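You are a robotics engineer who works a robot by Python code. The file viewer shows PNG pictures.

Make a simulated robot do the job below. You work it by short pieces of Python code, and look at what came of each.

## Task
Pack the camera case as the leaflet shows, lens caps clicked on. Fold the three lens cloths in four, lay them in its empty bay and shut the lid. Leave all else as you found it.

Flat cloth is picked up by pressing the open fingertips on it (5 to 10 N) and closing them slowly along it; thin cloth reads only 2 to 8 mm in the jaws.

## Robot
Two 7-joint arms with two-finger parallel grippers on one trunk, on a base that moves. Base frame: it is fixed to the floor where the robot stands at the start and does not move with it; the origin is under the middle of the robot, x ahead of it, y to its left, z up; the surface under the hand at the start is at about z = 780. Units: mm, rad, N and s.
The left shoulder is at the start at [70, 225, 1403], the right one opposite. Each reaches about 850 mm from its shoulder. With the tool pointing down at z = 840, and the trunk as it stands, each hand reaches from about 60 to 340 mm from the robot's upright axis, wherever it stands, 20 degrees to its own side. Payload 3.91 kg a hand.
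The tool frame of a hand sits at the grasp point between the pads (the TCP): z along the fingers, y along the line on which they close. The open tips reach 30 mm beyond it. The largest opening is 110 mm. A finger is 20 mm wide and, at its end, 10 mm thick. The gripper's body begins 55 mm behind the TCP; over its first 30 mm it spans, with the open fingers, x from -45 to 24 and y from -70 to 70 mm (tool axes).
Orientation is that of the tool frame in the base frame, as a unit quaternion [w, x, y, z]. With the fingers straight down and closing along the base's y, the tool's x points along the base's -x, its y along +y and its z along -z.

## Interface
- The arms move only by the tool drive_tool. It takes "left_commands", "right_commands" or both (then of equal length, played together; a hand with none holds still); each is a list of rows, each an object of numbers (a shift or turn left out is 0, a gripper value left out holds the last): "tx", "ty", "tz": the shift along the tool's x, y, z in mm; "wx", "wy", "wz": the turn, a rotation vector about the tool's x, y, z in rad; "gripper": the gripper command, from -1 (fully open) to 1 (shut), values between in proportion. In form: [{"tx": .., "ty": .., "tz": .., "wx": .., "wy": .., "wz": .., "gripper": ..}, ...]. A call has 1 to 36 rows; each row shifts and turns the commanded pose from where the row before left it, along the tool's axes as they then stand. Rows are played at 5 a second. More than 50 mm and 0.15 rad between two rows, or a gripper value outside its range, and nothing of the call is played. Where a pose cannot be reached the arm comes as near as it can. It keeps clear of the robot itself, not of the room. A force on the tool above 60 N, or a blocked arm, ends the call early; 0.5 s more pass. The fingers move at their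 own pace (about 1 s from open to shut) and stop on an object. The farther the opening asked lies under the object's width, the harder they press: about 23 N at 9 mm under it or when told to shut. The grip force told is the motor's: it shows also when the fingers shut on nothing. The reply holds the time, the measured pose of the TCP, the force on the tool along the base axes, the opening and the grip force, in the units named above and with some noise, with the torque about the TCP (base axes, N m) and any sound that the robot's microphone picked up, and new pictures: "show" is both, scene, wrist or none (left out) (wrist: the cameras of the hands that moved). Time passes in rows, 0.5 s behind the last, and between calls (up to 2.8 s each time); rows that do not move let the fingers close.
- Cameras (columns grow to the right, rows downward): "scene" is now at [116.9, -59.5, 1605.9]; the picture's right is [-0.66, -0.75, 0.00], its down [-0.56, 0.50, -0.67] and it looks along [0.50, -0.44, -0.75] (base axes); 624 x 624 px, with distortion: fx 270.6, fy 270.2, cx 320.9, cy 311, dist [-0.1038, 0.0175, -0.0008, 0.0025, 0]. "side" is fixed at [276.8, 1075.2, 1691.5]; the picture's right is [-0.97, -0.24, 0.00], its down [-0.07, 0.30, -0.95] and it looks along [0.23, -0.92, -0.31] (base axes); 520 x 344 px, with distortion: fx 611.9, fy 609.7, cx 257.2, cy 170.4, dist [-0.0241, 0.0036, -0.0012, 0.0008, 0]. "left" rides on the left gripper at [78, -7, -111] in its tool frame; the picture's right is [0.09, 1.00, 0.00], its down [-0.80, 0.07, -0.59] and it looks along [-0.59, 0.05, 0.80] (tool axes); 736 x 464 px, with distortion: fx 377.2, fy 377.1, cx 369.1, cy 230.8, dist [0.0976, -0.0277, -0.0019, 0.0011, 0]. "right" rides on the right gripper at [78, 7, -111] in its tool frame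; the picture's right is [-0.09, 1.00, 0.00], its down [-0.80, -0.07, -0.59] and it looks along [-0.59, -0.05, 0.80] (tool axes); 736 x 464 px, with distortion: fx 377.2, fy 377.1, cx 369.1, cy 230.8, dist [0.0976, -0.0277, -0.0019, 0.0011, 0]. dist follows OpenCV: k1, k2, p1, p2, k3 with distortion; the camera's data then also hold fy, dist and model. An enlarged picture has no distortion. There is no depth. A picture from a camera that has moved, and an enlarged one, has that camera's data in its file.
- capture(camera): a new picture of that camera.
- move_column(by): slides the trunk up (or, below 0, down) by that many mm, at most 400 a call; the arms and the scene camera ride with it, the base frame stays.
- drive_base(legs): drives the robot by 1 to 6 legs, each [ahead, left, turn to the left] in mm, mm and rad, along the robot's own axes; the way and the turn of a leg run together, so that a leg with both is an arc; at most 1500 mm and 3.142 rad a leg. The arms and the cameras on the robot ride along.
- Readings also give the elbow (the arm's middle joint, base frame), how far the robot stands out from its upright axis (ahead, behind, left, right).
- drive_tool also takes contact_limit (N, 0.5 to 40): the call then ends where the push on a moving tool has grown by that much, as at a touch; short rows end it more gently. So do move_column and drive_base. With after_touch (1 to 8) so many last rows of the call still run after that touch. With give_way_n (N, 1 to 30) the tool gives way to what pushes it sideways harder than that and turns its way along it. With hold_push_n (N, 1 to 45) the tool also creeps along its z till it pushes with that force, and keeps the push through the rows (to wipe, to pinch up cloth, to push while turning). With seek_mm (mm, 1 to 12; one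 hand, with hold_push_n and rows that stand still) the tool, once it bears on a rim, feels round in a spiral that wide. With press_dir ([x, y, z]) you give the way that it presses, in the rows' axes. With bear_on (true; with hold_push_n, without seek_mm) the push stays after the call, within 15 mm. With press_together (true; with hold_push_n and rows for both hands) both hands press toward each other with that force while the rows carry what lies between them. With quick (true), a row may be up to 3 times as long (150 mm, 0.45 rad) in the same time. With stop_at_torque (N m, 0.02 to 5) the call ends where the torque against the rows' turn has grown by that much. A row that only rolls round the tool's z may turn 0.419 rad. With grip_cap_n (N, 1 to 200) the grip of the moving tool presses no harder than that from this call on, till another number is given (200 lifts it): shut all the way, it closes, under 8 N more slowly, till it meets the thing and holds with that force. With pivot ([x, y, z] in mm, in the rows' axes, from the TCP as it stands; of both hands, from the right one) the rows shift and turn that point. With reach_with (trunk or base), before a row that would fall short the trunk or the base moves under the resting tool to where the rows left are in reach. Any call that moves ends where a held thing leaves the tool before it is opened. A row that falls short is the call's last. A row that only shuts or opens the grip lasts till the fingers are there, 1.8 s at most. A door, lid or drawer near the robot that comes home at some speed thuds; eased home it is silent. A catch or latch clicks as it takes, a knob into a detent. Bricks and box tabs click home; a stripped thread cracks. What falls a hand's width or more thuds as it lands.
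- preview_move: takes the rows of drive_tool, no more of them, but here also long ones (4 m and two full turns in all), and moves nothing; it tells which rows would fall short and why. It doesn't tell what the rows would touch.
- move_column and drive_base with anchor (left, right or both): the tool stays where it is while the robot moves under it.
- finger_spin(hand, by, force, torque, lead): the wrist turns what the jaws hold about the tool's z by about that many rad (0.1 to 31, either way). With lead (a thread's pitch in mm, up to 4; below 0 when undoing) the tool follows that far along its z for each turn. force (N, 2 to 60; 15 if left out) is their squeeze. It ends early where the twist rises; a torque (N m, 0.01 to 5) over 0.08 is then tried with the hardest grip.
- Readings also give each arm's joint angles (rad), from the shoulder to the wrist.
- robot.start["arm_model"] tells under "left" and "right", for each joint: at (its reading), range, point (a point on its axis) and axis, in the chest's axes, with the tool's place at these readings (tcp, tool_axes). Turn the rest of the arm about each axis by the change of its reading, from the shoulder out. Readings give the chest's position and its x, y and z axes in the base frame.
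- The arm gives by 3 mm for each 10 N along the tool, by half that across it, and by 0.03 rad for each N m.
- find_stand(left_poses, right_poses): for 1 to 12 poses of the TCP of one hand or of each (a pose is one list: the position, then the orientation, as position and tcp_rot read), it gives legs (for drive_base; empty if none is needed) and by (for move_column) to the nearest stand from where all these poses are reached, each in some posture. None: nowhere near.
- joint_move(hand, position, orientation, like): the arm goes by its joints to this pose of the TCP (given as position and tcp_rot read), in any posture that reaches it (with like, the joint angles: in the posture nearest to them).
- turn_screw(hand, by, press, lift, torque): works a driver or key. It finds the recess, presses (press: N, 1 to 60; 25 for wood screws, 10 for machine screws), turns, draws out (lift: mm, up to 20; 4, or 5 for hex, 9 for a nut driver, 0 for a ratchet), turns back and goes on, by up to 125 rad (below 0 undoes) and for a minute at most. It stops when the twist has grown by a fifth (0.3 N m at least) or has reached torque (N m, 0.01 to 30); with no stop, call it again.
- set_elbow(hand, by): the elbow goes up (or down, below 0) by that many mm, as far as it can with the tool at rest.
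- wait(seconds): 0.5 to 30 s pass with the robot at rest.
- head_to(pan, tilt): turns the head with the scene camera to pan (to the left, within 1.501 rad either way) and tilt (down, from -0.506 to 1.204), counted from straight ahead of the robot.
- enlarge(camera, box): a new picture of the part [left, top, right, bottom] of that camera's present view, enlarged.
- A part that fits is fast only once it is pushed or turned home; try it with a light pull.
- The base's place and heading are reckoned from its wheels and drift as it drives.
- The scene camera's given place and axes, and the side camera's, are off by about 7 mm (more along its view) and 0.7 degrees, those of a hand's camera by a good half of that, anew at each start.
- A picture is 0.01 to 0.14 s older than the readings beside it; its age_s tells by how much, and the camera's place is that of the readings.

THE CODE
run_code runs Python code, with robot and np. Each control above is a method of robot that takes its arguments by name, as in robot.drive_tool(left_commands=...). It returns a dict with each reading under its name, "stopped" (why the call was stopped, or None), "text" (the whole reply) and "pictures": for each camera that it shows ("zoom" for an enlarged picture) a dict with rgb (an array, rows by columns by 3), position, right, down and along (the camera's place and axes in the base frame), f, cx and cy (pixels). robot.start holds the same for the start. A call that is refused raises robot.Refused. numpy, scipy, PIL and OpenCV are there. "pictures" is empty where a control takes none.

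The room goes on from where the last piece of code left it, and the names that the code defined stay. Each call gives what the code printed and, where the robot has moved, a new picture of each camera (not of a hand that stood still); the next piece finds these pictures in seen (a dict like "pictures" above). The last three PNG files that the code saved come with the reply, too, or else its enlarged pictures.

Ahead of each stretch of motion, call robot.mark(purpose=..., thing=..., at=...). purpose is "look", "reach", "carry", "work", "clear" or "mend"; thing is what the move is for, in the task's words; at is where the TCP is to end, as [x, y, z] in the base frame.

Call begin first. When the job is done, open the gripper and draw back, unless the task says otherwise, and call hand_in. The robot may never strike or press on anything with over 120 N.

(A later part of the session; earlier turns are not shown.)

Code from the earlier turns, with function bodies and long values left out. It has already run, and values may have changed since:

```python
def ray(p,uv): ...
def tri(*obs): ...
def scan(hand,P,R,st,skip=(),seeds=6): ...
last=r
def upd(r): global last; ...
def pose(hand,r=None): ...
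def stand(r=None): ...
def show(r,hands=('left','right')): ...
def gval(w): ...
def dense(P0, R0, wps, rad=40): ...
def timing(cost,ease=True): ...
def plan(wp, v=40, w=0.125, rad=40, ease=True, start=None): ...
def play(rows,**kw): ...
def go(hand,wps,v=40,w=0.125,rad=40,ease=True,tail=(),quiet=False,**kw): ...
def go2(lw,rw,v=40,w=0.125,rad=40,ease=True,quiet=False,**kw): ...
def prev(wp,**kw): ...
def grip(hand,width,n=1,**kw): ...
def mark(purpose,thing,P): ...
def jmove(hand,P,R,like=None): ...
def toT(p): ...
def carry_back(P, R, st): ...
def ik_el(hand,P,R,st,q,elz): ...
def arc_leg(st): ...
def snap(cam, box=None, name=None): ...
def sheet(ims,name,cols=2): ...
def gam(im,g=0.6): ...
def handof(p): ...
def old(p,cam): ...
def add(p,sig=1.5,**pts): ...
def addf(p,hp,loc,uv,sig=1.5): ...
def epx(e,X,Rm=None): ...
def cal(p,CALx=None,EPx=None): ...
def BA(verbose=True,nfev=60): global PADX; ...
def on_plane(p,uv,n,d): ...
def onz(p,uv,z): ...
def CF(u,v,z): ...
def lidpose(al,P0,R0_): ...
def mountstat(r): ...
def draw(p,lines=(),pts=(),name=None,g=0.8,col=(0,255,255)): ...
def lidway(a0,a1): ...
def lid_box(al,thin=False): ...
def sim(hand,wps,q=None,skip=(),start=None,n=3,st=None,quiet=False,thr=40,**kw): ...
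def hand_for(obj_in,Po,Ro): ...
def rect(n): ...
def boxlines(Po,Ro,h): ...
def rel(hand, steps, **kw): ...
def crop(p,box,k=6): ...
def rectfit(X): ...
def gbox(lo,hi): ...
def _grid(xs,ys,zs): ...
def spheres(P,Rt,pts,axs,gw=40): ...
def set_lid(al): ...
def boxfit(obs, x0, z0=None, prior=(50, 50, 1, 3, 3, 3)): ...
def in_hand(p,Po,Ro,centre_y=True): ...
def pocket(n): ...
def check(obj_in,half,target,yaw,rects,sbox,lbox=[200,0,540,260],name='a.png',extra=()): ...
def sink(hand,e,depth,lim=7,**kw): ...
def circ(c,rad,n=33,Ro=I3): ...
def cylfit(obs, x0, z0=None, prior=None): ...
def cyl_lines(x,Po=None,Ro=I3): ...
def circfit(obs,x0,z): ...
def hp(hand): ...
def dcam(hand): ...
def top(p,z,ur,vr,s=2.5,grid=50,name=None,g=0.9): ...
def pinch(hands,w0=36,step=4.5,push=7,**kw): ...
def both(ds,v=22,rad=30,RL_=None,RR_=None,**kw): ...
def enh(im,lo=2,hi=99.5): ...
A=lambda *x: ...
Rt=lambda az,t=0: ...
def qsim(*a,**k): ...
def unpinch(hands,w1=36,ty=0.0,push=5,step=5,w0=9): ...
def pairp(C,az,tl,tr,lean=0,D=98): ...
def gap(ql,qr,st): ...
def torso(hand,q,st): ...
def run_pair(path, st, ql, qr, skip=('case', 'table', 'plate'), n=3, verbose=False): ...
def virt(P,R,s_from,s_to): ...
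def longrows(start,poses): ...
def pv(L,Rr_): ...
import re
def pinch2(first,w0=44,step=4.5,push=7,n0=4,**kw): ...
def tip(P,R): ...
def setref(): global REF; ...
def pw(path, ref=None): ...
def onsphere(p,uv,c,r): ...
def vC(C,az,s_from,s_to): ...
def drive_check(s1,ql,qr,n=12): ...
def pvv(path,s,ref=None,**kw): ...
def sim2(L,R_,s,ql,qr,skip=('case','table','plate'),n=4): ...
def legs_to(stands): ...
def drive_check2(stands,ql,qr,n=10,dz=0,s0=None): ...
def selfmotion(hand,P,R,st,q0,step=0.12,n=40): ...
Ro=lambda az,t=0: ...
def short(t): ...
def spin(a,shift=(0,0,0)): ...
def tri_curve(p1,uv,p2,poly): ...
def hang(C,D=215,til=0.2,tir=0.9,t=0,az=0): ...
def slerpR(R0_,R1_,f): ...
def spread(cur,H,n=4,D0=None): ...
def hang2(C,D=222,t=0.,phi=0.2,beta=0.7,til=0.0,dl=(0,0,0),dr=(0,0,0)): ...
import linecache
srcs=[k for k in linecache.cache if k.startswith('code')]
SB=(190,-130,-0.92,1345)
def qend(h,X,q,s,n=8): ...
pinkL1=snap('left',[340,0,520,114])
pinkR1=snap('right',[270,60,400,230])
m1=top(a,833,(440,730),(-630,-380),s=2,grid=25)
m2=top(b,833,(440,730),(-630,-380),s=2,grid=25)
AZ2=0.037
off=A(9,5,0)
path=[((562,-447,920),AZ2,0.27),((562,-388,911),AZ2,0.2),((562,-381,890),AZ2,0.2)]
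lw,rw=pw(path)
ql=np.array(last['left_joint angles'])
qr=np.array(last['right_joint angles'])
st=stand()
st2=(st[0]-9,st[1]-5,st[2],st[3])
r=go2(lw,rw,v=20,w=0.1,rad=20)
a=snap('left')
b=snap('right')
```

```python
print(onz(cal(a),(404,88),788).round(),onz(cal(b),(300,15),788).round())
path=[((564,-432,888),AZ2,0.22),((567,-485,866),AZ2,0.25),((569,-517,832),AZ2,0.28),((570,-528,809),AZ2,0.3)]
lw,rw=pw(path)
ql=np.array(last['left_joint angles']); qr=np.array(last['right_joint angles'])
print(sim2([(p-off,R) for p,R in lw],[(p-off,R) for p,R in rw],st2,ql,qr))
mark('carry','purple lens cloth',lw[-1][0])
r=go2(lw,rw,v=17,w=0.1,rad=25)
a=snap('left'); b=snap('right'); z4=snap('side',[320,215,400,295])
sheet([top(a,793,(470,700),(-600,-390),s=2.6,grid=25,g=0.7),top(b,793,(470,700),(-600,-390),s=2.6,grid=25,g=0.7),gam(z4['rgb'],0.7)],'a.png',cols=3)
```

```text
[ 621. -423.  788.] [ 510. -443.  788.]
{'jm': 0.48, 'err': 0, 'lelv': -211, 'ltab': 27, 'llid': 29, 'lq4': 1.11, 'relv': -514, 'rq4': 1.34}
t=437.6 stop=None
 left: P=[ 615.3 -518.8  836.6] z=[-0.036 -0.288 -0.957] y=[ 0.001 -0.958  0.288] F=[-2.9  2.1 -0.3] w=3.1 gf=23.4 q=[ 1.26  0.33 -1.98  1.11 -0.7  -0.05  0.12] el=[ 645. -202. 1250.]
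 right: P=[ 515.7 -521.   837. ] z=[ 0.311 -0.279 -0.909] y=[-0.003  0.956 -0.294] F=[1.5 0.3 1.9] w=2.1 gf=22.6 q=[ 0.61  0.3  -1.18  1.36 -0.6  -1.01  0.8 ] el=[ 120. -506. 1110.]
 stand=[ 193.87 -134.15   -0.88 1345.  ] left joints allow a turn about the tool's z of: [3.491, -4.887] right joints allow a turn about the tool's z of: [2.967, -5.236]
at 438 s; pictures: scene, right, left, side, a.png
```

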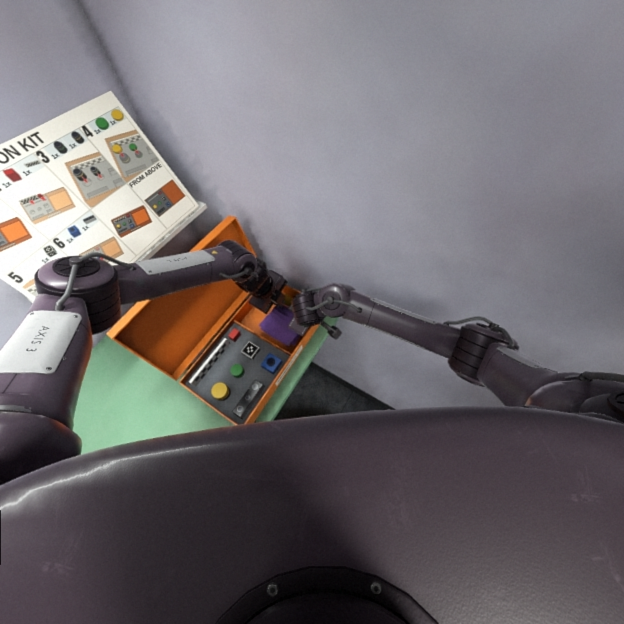

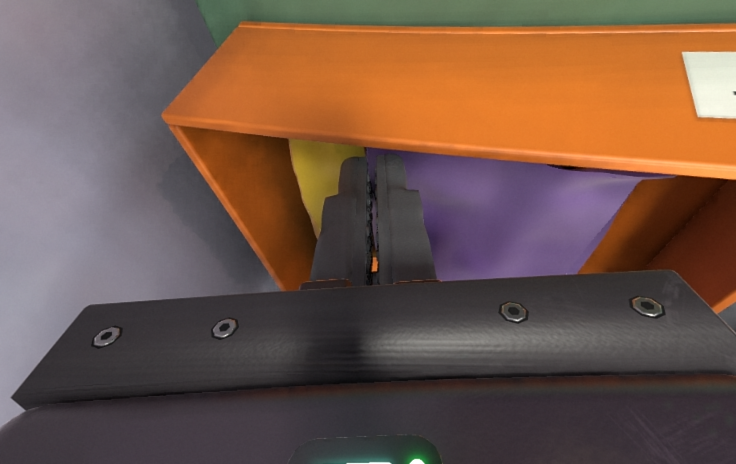

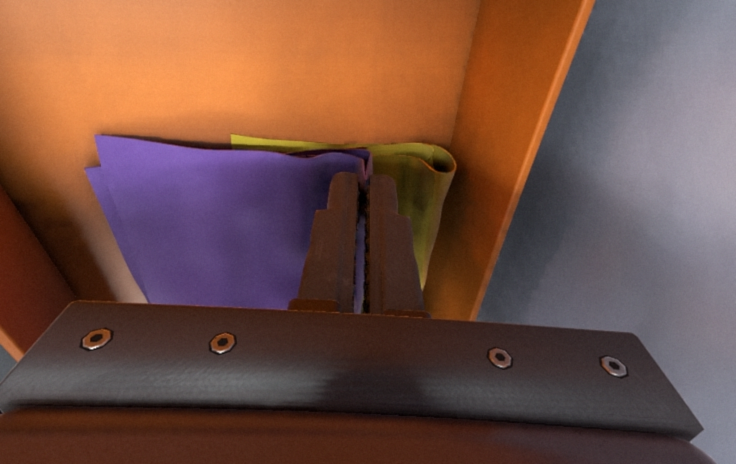

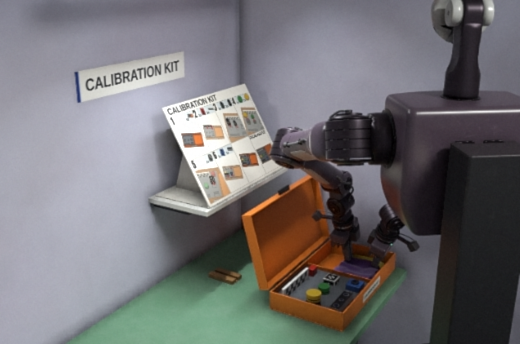

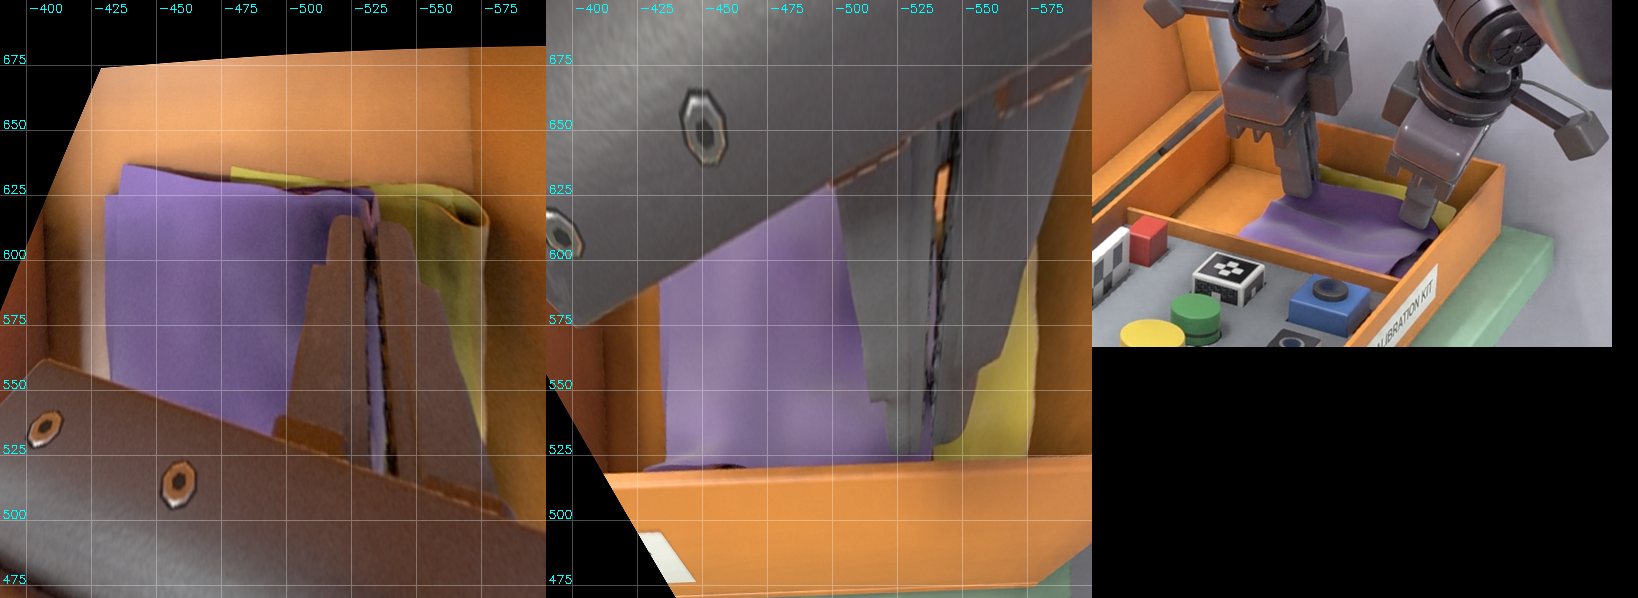

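```python
lw,rw=pw([((570,-533,802),AZ2,0.28)])
mark('carry','purple lens cloth',lw[0][0])
r=go2(lw,rw,v=8,quiet=True,contact_limit=6); print(r['stopped'])
path=[((570,-543,804),AZ2,0.28),((570,-544,832),AZ2,0.28),((563,-520,885),AZ2,0.28),((542,-435,935),AZ2-0.1,0.2)]
lw,rw=pw(path)
mark('clear','purple lens cloth',lw[-1][0])
rows=[dict(gripper=gval(10)),{},{}]
r=upd(robot.drive_tool(left_commands=rows,right_commands=rows)); show(r)
r=go2(lw,rw,v=[6,15,30,35],w=0.1,rad=8)
a=snap('left'); b=snap('right'); z4=snap('side',[320,215,400,295])
sheet([top(a,795,(470,700),(-600,-390),s=2.6,grid=25,g=0.7),top(b,795,(470,700),(-600,-390),s=2.6,grid=25,g=0.7),gam(z4['rgb'],0.7)],'a.png',cols=3)
```

```text
None
t=440.2 stop=None
 left: P=[ 616.4 -523.2  829.5] z=[-0.037 -0.276 -0.96 ] y=[ 0.003 -0.961  0.276] F=[-2.4  4.2 -0.4] w=10.1 gf=0.2 q=[ 1.25  0.29 -1.98  1.04 -0.7  -0.03  0.11] el=[ 638. -209. 1245.]
 right: P=[ 516.6 -526.3  830.3] z=[ 0.301 -0.268 -0.915] y=[-0.001  0.96  -0.282] F=[ 1.  -0.1 -0.6] w=10.1 gf=0.0 q=[ 0.61  0.28 -1.16  1.32 -0.61 -0.99  0.79] el=[ 124. -505. 1110.]
 stand=[ 193.87 -134.15   -0.88 1345.  ] left joints allow a turn about the tool's z of: [3.491, -4.887] right joints allow a turn about the tool's z of: [2.967, -5.061]
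t=443.3 stop=None
 left: P=[ 587.2 -433.   964. ] z=[-0.06  -0.187 -0.981] y=[-0.089 -0.977  0.191] F=[-0.6  2.1 -0.4] w=10.1 gf=0.1 q=[ 1.55  0.63 -1.94  1.72 -1.   -0.09  0.28] el=[ 696. -134. 1332.]
 right: P=[ 491.3 -425.   964. ] z=[ 0.275 -0.222 -0.935] y=[ 0.097  0.974 -0.203] F=[ 0.7 -1.1 -1.1] w=10.1 gf=0.1 q=[ 0.18 -0.04 -0.59  1.77 -1.17 -1.65  0.95] el=[ 126. -367. 1054.]
 stand=[ 193.87 -134.15   -0.88 1344.8 ] left joints allow a turn about the tool's z of: [3.491, -2.967] right joints allow a turn about the tool's z of: [4.014, -0.524]
at 443 s; pictures: scene, right, left, side, a.png
```

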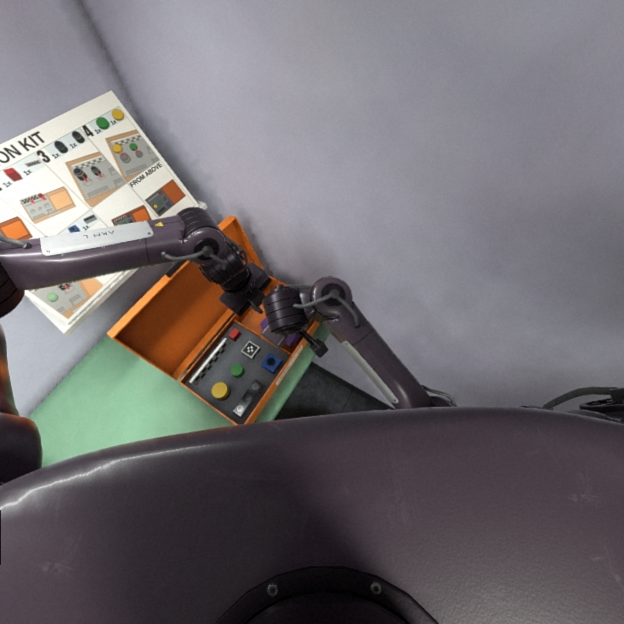

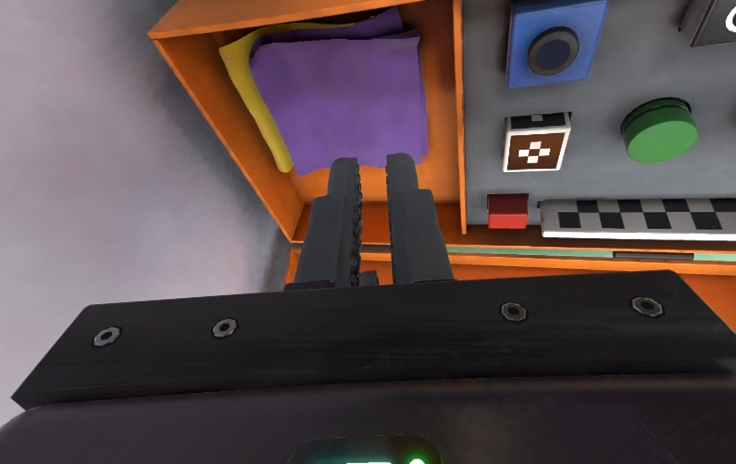

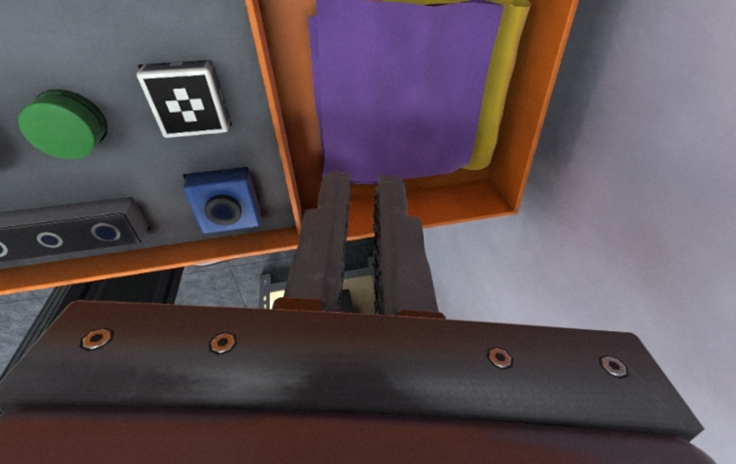

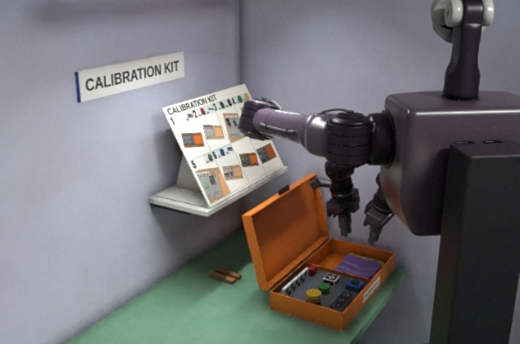

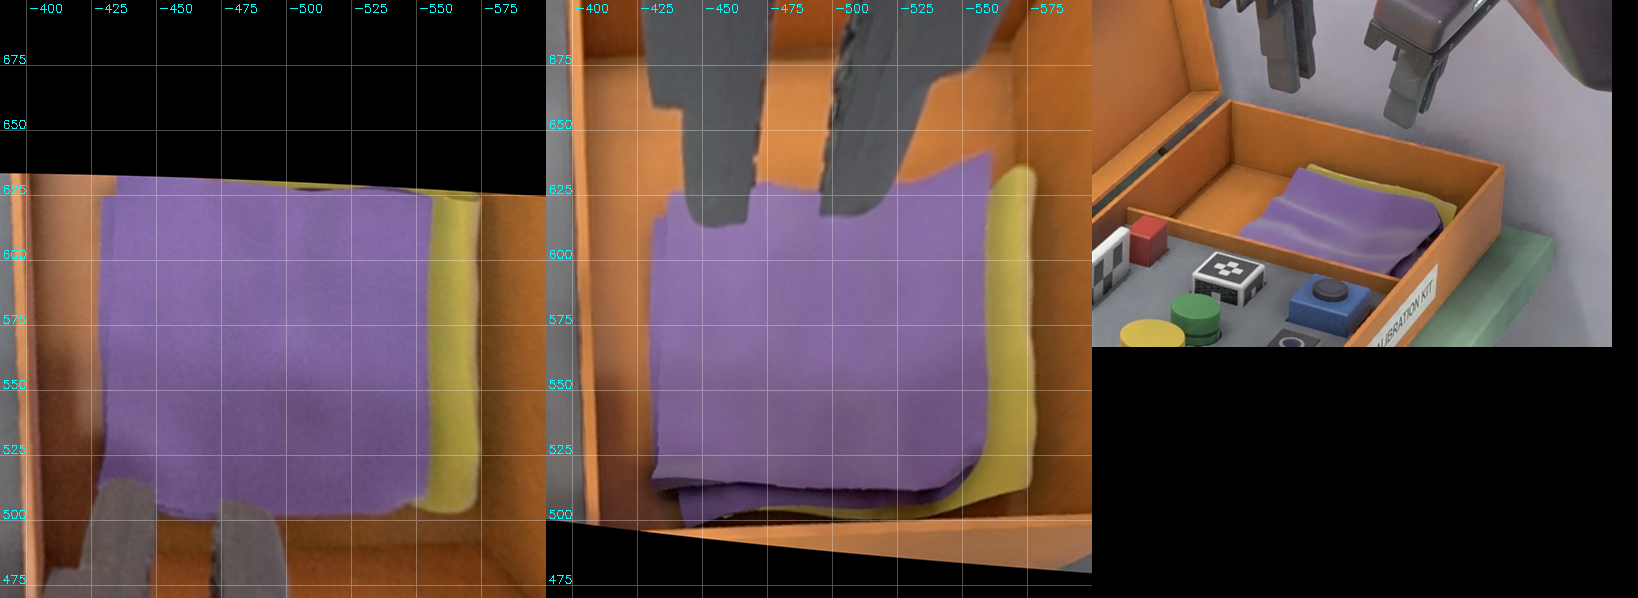

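```python
sheet([gam(pinkL1['rgb'],0.9),gam(pinkR1['rgb'],0.9)],'a.png')
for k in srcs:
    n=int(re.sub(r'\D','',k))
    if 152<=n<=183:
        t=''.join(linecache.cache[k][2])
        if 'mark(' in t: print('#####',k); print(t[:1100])
```

```text
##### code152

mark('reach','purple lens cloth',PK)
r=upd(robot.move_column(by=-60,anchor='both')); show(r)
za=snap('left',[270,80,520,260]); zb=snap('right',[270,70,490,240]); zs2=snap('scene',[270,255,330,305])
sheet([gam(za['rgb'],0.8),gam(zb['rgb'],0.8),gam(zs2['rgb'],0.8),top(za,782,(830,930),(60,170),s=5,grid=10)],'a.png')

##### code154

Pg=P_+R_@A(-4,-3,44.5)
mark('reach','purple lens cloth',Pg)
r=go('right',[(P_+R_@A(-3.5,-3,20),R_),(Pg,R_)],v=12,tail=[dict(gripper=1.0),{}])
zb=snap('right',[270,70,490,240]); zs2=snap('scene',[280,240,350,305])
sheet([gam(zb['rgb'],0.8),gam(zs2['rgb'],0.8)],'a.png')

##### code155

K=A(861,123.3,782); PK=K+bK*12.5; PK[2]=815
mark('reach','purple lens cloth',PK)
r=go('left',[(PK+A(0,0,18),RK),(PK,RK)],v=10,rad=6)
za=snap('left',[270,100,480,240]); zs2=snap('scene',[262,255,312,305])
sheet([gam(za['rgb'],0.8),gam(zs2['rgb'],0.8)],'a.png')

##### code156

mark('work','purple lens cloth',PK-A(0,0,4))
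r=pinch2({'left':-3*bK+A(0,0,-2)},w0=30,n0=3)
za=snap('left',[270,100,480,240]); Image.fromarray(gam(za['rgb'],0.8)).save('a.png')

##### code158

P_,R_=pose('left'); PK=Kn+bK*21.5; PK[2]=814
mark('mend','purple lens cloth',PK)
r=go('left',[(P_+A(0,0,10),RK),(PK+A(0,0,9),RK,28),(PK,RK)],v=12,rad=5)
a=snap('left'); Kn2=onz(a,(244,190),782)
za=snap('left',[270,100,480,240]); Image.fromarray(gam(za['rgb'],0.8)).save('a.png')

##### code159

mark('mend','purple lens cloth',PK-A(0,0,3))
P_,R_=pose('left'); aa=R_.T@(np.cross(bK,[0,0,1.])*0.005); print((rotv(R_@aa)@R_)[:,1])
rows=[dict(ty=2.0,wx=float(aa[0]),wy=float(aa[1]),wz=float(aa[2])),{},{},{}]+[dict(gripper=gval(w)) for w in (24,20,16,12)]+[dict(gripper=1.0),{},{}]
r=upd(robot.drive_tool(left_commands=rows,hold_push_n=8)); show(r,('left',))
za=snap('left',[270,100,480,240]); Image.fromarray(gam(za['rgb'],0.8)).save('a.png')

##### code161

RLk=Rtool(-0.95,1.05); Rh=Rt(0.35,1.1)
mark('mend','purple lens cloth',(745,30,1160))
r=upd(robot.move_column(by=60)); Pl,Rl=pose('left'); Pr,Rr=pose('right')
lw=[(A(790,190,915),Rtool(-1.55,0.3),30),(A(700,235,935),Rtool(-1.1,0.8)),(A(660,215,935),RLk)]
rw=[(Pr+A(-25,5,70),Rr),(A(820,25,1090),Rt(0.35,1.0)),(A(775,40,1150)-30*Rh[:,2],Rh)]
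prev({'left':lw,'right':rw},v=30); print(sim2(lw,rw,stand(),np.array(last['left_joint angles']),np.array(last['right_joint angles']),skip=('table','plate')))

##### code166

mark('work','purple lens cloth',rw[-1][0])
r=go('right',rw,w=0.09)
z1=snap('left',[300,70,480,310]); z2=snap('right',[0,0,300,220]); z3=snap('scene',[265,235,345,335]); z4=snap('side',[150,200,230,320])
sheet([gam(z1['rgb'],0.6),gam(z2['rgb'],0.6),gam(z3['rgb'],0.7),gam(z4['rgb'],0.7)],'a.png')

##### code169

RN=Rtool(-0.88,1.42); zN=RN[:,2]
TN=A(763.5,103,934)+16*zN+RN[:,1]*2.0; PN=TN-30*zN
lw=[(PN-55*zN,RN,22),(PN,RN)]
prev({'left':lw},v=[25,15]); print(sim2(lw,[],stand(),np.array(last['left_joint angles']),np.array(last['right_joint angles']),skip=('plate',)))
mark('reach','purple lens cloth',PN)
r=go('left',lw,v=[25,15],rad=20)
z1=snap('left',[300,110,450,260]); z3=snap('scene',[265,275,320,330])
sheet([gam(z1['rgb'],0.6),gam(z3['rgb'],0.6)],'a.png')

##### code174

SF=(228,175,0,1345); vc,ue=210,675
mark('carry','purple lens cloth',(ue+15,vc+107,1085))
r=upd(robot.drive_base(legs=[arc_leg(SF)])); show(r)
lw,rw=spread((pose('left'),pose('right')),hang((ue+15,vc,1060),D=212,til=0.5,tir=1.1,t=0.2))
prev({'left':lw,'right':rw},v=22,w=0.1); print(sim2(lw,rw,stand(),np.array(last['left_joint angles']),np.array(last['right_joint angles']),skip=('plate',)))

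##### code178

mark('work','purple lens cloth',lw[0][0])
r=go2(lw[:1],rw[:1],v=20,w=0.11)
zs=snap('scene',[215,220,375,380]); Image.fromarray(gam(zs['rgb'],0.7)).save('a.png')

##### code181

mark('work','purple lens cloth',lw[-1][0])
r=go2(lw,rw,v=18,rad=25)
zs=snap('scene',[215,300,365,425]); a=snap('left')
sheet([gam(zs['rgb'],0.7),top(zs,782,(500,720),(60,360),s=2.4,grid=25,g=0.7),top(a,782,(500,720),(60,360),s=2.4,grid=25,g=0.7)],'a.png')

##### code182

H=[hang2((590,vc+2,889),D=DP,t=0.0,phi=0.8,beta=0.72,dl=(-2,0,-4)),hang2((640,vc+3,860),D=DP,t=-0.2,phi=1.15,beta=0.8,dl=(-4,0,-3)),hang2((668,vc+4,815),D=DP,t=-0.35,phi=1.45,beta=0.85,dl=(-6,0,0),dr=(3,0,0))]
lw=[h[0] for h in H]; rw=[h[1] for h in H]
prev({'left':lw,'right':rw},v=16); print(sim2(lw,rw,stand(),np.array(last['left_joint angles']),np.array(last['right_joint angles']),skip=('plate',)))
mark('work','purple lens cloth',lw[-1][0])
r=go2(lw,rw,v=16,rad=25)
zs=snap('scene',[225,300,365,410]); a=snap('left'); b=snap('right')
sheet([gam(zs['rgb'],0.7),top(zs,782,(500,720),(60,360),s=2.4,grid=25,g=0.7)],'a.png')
at 443 s; pictures: a.png
```

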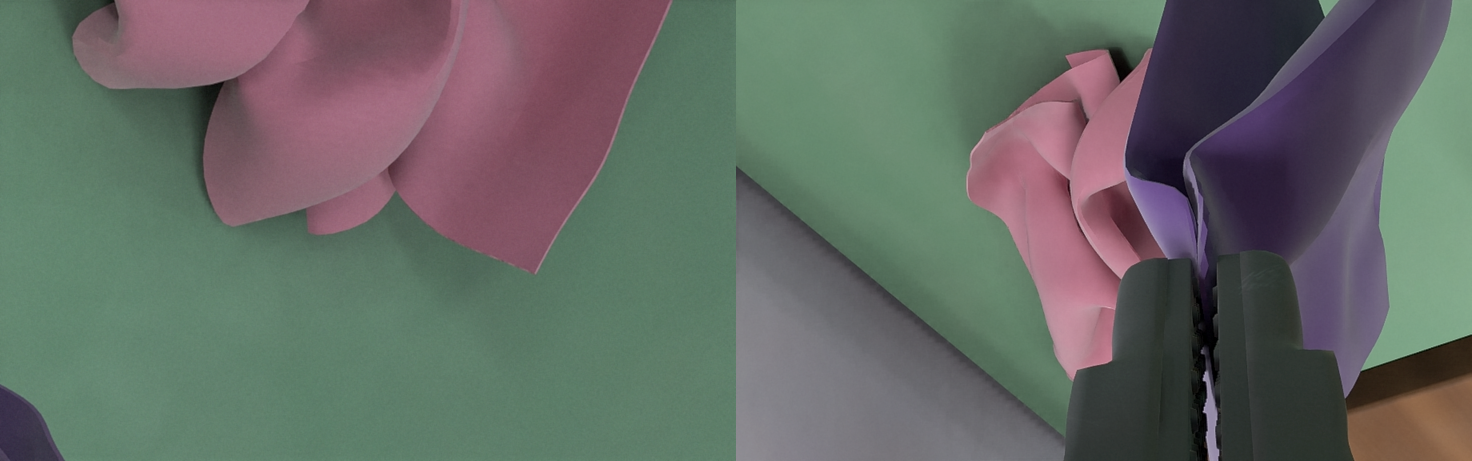

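```python
for uv in [(234,152),(232,190),(331,57),(250,130)]:
    print(uv,tri((cal(pinkL1),(537,272)),(cal(pinkR1),uv)))
print(onz(cal(pinkL1),(537,272),782).round(), onz(cal(pinkL1),(537,272),810).round())
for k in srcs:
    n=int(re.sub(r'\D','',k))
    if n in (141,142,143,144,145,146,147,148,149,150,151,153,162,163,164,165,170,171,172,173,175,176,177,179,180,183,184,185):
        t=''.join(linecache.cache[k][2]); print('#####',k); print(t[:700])
```

```text
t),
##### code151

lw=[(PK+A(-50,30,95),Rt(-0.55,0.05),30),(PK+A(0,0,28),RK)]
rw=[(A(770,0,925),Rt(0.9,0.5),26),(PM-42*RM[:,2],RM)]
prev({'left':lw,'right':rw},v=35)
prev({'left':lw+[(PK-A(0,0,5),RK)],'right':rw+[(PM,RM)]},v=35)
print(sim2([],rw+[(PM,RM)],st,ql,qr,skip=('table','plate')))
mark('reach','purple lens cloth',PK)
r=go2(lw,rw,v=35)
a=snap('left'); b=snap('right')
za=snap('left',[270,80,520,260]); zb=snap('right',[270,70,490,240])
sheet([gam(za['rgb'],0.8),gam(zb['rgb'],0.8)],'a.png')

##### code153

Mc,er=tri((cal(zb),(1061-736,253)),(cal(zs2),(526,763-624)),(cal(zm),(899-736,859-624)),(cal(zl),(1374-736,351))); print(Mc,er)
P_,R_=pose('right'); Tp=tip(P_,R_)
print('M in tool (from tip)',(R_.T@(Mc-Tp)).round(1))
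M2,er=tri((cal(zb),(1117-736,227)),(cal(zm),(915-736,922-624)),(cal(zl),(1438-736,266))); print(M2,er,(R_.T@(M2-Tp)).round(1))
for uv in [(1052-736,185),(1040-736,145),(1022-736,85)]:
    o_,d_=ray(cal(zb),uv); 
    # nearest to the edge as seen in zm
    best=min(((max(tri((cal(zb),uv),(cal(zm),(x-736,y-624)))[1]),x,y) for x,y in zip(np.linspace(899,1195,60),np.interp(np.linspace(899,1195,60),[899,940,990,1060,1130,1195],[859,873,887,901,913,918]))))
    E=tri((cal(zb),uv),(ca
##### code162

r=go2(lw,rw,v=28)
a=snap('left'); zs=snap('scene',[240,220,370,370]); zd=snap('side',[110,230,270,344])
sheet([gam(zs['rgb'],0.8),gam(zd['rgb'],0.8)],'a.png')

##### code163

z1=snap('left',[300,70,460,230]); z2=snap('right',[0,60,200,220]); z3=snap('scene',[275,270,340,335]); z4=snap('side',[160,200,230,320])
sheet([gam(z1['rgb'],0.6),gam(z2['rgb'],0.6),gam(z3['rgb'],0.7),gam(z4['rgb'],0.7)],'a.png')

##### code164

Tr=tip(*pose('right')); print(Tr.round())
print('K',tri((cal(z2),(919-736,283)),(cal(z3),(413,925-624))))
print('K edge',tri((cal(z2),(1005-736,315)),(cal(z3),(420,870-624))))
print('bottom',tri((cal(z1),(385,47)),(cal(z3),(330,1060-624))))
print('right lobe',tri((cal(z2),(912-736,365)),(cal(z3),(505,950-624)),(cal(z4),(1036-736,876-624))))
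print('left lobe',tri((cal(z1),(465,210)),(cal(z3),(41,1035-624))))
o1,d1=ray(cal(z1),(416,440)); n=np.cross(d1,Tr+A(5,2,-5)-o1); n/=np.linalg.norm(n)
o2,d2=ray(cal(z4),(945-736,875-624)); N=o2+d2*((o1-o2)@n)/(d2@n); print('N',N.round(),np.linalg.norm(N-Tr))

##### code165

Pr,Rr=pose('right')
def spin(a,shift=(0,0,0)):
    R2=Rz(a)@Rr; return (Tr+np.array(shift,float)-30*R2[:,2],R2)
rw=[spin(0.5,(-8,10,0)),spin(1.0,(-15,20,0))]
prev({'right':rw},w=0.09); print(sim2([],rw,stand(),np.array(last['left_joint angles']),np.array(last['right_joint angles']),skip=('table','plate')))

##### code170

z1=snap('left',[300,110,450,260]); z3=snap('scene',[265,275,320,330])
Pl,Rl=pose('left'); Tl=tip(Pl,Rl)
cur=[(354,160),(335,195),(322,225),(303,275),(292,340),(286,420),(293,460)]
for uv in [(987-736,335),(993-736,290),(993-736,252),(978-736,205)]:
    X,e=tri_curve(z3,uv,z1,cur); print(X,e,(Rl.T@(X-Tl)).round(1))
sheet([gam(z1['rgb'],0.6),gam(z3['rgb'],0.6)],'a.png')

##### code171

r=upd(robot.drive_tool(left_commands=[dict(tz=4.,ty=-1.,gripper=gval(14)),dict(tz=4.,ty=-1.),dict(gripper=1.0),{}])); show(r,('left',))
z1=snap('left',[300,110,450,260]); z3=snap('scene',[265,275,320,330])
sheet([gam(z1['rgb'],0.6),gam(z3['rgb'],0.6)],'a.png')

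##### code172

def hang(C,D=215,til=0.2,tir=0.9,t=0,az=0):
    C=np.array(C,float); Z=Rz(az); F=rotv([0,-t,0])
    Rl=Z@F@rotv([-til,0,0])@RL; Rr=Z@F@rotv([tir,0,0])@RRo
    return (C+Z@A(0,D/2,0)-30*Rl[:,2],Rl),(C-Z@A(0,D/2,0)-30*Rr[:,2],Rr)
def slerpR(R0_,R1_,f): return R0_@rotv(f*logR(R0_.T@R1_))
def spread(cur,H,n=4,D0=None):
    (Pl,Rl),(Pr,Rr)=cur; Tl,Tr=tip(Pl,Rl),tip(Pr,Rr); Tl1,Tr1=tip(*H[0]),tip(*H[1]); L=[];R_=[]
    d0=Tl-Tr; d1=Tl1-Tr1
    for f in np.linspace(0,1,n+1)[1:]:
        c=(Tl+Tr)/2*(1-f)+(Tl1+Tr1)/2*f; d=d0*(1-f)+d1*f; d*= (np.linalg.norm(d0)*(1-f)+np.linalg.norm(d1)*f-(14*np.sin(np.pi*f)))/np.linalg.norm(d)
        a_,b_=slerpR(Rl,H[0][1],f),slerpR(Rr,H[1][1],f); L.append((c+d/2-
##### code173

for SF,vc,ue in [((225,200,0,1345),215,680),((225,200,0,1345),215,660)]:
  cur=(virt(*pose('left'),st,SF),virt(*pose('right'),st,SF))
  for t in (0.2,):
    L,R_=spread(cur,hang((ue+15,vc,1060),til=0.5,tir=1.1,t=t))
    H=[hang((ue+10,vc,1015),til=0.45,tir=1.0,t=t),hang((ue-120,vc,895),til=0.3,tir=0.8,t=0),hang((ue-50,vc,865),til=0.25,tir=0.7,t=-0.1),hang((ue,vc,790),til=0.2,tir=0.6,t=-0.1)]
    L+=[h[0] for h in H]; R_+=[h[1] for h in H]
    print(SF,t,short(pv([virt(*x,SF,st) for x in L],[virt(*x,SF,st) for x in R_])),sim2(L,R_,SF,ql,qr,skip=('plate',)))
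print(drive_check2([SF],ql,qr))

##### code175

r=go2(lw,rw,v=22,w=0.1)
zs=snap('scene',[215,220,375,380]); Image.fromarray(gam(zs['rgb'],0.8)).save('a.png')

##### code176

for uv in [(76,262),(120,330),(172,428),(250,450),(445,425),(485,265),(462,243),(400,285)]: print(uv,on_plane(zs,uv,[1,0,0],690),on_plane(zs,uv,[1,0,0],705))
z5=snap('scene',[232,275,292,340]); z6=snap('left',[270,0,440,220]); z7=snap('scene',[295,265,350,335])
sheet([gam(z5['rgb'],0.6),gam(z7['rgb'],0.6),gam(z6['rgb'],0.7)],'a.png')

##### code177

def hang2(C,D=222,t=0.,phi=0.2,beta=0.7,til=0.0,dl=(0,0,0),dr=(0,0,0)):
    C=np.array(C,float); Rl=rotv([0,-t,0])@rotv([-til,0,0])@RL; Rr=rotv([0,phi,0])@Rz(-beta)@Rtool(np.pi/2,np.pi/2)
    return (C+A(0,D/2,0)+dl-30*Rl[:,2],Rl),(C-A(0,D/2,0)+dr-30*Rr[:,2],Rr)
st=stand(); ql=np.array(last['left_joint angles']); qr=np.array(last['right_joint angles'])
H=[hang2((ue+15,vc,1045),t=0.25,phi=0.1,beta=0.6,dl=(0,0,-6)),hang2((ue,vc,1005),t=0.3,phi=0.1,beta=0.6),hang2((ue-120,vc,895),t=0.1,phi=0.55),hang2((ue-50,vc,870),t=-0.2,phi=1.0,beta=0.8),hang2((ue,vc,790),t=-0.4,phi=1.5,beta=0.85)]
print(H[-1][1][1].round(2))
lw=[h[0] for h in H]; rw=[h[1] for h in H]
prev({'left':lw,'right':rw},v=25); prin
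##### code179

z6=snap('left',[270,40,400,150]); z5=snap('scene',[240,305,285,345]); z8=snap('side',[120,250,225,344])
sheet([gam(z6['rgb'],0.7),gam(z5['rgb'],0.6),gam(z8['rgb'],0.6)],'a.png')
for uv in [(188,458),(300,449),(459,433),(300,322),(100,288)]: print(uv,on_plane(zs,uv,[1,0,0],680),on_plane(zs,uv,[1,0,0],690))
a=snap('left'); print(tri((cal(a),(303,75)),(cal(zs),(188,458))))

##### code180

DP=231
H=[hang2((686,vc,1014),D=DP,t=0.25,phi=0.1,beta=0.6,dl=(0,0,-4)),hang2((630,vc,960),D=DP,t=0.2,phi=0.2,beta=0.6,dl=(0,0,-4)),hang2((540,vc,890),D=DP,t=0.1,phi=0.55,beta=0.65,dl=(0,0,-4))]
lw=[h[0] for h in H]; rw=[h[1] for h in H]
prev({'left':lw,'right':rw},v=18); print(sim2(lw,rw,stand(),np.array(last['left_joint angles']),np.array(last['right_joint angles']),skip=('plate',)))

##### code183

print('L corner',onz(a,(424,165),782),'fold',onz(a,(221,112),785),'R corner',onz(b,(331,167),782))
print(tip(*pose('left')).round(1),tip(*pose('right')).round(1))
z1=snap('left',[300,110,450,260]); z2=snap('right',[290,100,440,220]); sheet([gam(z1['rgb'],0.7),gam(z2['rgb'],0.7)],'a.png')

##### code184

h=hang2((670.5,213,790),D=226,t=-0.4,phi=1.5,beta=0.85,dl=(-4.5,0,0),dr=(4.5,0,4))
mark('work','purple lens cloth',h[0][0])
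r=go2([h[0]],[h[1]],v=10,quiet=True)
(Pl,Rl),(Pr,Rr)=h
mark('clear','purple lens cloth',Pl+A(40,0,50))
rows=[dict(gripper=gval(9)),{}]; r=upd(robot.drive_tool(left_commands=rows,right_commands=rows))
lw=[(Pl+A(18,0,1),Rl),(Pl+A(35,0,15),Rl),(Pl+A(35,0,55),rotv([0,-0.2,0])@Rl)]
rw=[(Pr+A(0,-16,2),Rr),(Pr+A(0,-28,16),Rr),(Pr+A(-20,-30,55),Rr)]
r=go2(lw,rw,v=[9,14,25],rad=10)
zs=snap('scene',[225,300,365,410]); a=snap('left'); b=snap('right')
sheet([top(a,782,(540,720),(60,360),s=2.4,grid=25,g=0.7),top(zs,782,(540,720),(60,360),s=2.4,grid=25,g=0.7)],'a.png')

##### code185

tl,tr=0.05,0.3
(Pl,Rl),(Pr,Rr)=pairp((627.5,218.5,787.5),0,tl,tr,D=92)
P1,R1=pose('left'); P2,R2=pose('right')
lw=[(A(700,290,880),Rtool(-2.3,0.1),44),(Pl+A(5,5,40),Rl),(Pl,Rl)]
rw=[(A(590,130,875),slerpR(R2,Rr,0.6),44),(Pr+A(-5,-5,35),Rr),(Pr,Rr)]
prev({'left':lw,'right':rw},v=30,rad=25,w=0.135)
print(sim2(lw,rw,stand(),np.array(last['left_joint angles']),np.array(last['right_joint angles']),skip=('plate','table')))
at 443 s; pictures: none, as the robot has not moved
```

```python
for uv in [(234,152),(232,190),(331,57),(250,130)]:
    print(uv,tri((cal(pinkL1),(537,272)),(cal(pinkR1),uv)))
print(onz(cal(pinkL1),(537,272),782).round(), onz(cal(pinkL1),(537,272),810).round())
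for uv in [(600,168),(668,0),(396,190),(460,243)]: print(uv,onz(cal(pinkL1),uv,795).round())
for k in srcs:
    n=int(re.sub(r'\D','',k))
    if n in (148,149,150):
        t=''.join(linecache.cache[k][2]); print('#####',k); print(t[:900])
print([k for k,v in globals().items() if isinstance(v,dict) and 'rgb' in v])
```

```text
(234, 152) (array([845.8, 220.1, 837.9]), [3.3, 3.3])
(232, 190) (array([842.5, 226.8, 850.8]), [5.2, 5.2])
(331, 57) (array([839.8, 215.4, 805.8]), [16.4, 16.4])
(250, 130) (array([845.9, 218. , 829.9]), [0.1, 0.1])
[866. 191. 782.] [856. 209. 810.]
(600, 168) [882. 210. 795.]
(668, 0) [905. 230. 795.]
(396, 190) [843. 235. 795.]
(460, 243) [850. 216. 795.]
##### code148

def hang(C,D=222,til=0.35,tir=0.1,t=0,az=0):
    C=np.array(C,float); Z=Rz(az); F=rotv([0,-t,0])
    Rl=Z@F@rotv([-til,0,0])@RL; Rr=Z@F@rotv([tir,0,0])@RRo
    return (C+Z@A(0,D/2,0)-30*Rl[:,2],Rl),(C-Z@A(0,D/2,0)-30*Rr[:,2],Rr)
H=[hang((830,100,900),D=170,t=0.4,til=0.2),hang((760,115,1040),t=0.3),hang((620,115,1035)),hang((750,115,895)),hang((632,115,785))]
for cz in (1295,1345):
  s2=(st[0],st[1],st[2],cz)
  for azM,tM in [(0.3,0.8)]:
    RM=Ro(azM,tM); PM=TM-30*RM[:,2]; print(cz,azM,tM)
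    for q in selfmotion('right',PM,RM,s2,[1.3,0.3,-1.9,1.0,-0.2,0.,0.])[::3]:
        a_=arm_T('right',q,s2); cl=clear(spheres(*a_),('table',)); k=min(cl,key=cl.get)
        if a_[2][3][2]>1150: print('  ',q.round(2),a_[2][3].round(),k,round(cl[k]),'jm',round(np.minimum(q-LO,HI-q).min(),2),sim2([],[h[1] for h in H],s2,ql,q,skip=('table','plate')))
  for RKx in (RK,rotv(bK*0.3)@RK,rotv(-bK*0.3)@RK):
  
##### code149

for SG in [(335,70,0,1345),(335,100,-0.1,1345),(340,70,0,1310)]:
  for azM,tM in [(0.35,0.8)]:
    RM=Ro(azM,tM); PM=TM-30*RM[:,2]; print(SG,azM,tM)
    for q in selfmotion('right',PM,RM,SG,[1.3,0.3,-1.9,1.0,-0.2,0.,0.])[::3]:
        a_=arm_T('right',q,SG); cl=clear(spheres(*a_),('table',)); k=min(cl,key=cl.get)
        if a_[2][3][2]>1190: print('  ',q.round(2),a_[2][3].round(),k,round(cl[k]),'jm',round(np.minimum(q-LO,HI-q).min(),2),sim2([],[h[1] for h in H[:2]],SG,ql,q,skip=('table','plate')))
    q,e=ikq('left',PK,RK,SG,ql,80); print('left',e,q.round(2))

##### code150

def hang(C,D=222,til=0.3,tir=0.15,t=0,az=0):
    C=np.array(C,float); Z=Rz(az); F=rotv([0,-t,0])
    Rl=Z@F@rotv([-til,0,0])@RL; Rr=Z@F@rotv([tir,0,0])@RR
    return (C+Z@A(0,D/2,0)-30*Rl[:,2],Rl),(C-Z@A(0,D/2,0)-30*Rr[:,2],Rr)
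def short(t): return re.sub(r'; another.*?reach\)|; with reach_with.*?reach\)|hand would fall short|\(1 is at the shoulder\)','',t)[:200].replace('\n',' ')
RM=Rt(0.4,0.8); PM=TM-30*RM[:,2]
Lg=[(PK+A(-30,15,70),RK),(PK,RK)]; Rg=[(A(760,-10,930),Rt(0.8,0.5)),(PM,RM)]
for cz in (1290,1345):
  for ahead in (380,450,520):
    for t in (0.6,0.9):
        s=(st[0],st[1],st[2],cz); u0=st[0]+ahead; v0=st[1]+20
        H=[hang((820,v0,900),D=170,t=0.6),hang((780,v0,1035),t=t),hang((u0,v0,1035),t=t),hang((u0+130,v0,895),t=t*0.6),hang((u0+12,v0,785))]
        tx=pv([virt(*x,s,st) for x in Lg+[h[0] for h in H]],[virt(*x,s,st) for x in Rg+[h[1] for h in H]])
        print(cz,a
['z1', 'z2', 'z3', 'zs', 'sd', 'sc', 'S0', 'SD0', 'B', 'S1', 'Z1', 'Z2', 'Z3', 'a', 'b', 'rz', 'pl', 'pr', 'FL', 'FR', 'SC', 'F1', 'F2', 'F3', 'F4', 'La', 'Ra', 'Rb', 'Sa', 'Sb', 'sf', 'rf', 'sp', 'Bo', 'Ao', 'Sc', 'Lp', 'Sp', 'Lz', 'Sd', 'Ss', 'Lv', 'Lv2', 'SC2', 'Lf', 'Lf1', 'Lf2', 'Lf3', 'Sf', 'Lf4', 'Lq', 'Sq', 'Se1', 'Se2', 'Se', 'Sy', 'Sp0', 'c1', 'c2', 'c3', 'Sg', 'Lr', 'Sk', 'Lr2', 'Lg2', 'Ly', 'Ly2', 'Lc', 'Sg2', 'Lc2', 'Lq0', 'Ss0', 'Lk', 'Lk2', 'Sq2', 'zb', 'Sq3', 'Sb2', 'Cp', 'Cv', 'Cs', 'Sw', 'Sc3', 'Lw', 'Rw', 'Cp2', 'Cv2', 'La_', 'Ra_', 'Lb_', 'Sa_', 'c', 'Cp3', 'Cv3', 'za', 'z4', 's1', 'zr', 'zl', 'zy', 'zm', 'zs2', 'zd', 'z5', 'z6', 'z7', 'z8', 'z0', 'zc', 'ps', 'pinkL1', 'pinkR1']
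at 443 s; pictures: none, as the robot has not moved
```

```python
SF=(236,176,0,1345)
ql=np.array(last['left_joint angles']); qr=np.array(last['right_joint angles'])
best=None
for via in [(110,-50,-0.55),(115,-20,-0.5),(125,0,-0.5),(120,20,-0.45)]:
    w=drive_check2([via,SF],ql,qr); m=min([v[0] for v in w.values()]+[70]); print(via,w)
    if best is None or m>best[0]+3: best=(m,via)
assert best[0]>=35
mark('reach','pink lens cloth',virt(*pose('right'),stand(),SF)[0])
r=upd(robot.drive_base(legs=legs_to([best[1],SF]))); show(r)
a=snap('left'); b=snap('right'); zs=snap('scene',[238,258,298,318],'z.png')
```

```text
(110, -50, -0.55) {'llidT': (54, 0.4), 'ltab': (39, 0.2), 'llidL': (65, 0.9)}
(115, -20, -0.5) {'llidT': (45, 0.5), 'ltab': (34, 0.2), 'llid': (69, 0.4), 'llidL': (50, 0.7)}
(125, 0, -0.5) {'llidT': (40, 0.6), 'ltab': (32, 0.2), 'llid': (63, 0.5), 'llidL': (41, 0.7)}
(120, 20, -0.45) {'llidT': (36, 0.6), 'ltab': (30, 0.2), 'llid': (59, 0.5), 'llidL': (37, 0.6)}
t=446.9 stop=None
 left: P=[722.1 285.8 963.8] z=[ 0.102 -0.168 -0.98 ] y=[ 0.682 -0.706  0.192] F=[-1.9 -0.5 -0.2] w=10.1 gf=0.0 q=[ 1.55  0.63 -1.94  1.72 -1.   -0.09  0.28] el=[ 566.  563. 1332.]
 right: P=[653.2 218.  964.2] z=[ 0.347  0.063 -0.936] y=[-0.676  0.709 -0.203] F=[ 0.6 -0.9 -0.6] w=10.1 gf=0.1 q=[ 0.18 -0.04 -0.59  1.77 -1.17 -1.65  0.95] el=[ 371.  -21. 1053.]
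 stand=[ 234.99  181.33   -0.02 1344.8 ]
at 447 s; pictures: scene, right, left, side, z.png
```

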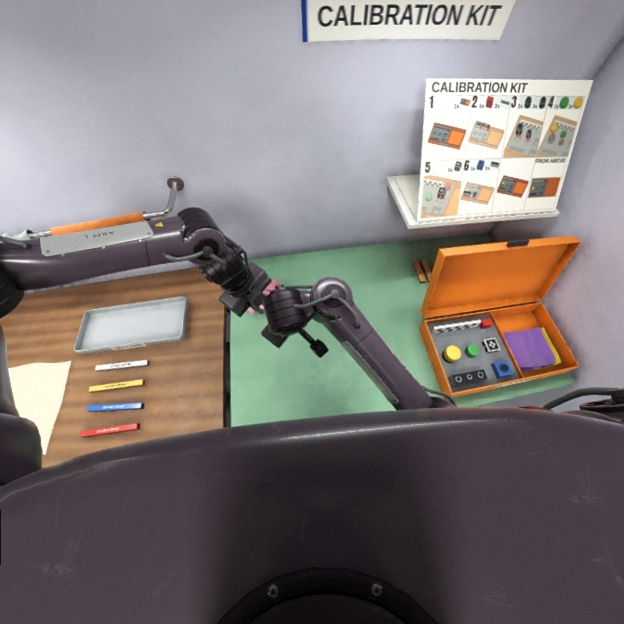

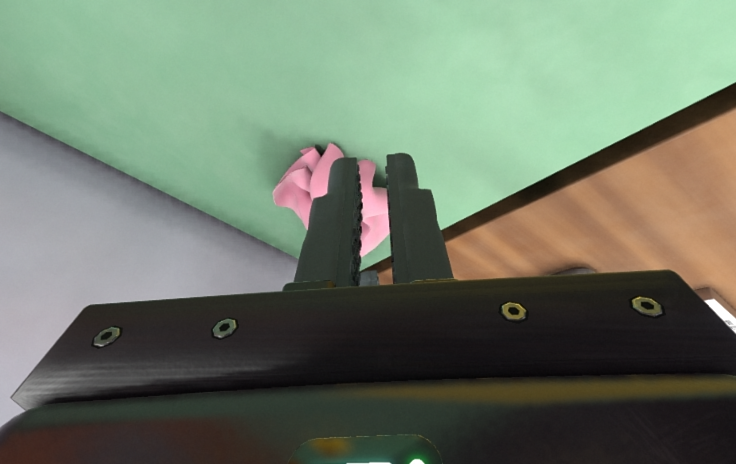

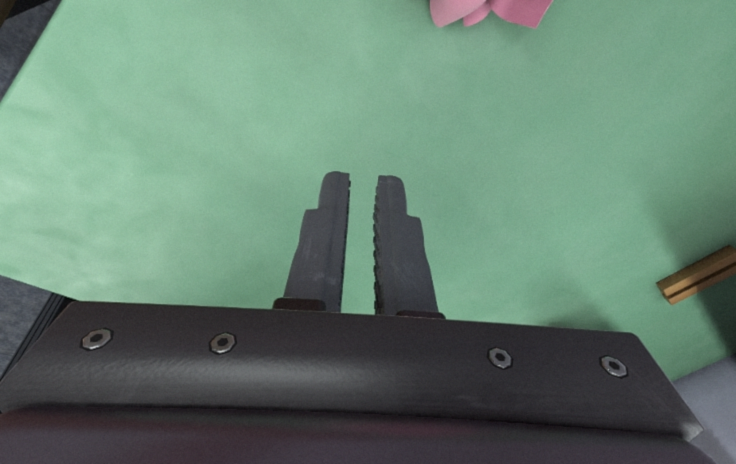

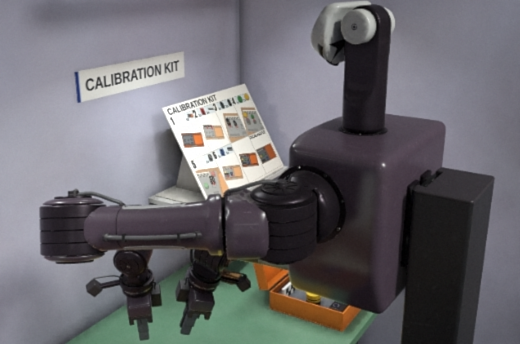

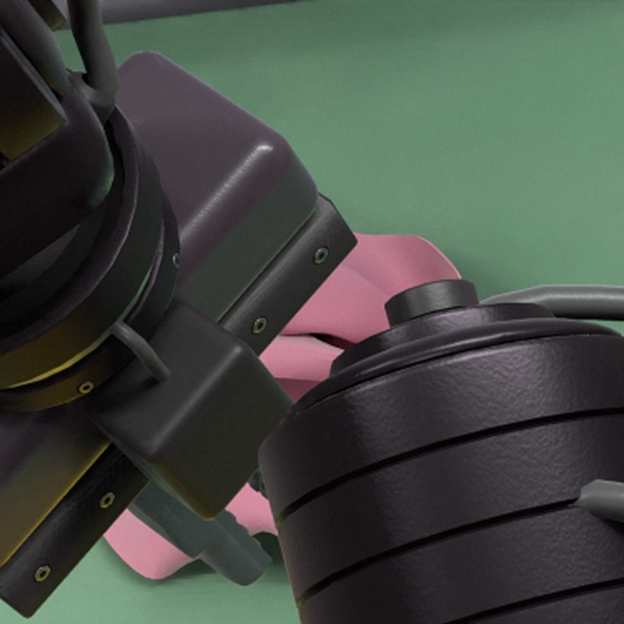

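```python
pinkL2=snap('left',[420,0,580,100]); pinkR2=snap('right',[255,130,365,230])
sheet([gam(pinkL2['rgb'],1.0),gam(pinkR2['rgb'],1.2)],'a.png')
print(pinkL2['rgb'].shape,pinkR2['rgb'].shape)
```

```text
(461, 736, 3) (461, 736, 3)
at 447 s; pictures: a.png
```

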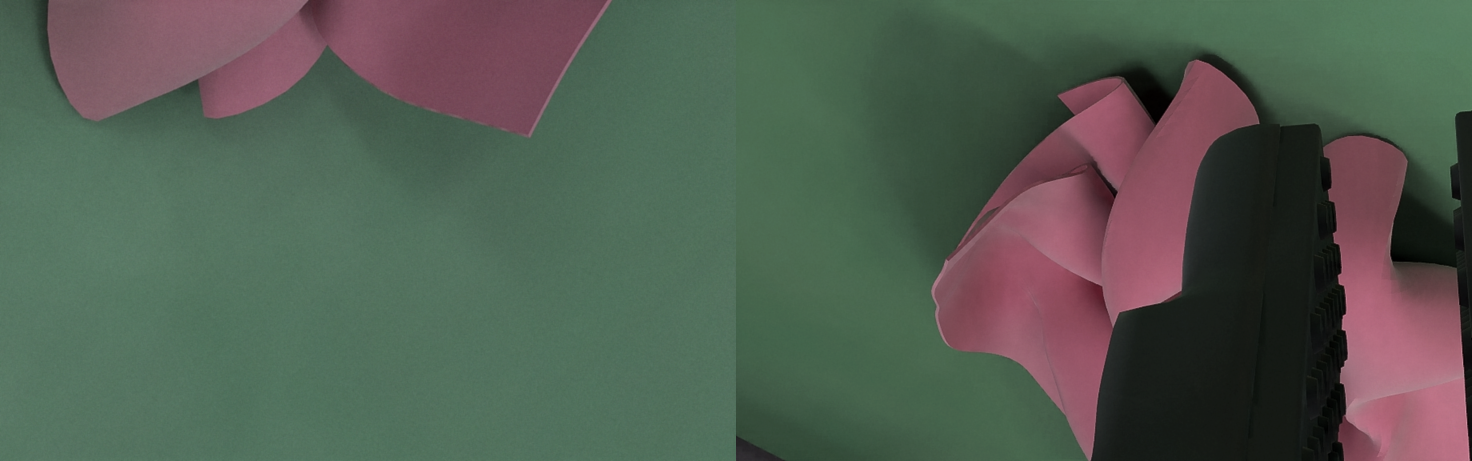

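```python
K1,e=tri((cal(pinkL2),(531,136)),(cal(pinkR2),(211,260))); print(K1,e)
e1=[(211,260),(240,212),(275,170),(310,138),(345,113),(387,83)]
e2=[(211,260),(198,290),(203,310),(201,322),(212,347),(275,358),(305,385),(340,430)]
for uv in [(480,127),(420,108),(370,83),(328,46)]: print('E1',tri_curve(pinkL2,uv,pinkR2,e1))
for uv in [(548,100),(575,55),(608,4)]: print('E2',tri_curve(pinkL2,uv,pinkR2,e2))
for uv in [(537,272),(565,220),(600,168),(630,90),(668,0)]: print('E2 old',tri_curve(pinkL1,uv,pinkR2,e2))
```

```text
[840.2 224.6 830.6] [0.1, 0.1]
E1 (array([838.1, 225.3, 821.2]), 0.1)
E1 (array([835.9, 227.4, 809.6]), 0.0)
E1 (array([834.5, 230.4, 799.7]), 0.0)
E1 (array([834.6, 234.2, 789.6]), 0.0)
E2 (array([844.6, 225.5, 827.9]), 0.0)
E2 (array([850.3, 226.9, 826.2]), 0.0)
E2 (array([856.8, 228.3, 824.2]), 0.1)
E2 old (array([840.6, 227.6, 844.5]), 0.1)
E2 old (array([849.5, 230.7, 840.5]), 0.8)
E2 old (array([860.9, 230.9, 832.3]), 2.2)
E2 old (array([873.4, 236.1, 826. ]), 2.3)
E2 old (array([891.8, 237.8, 811.2]), 2.8)
at 447 s; pictures: none, as the robot has not moved
```

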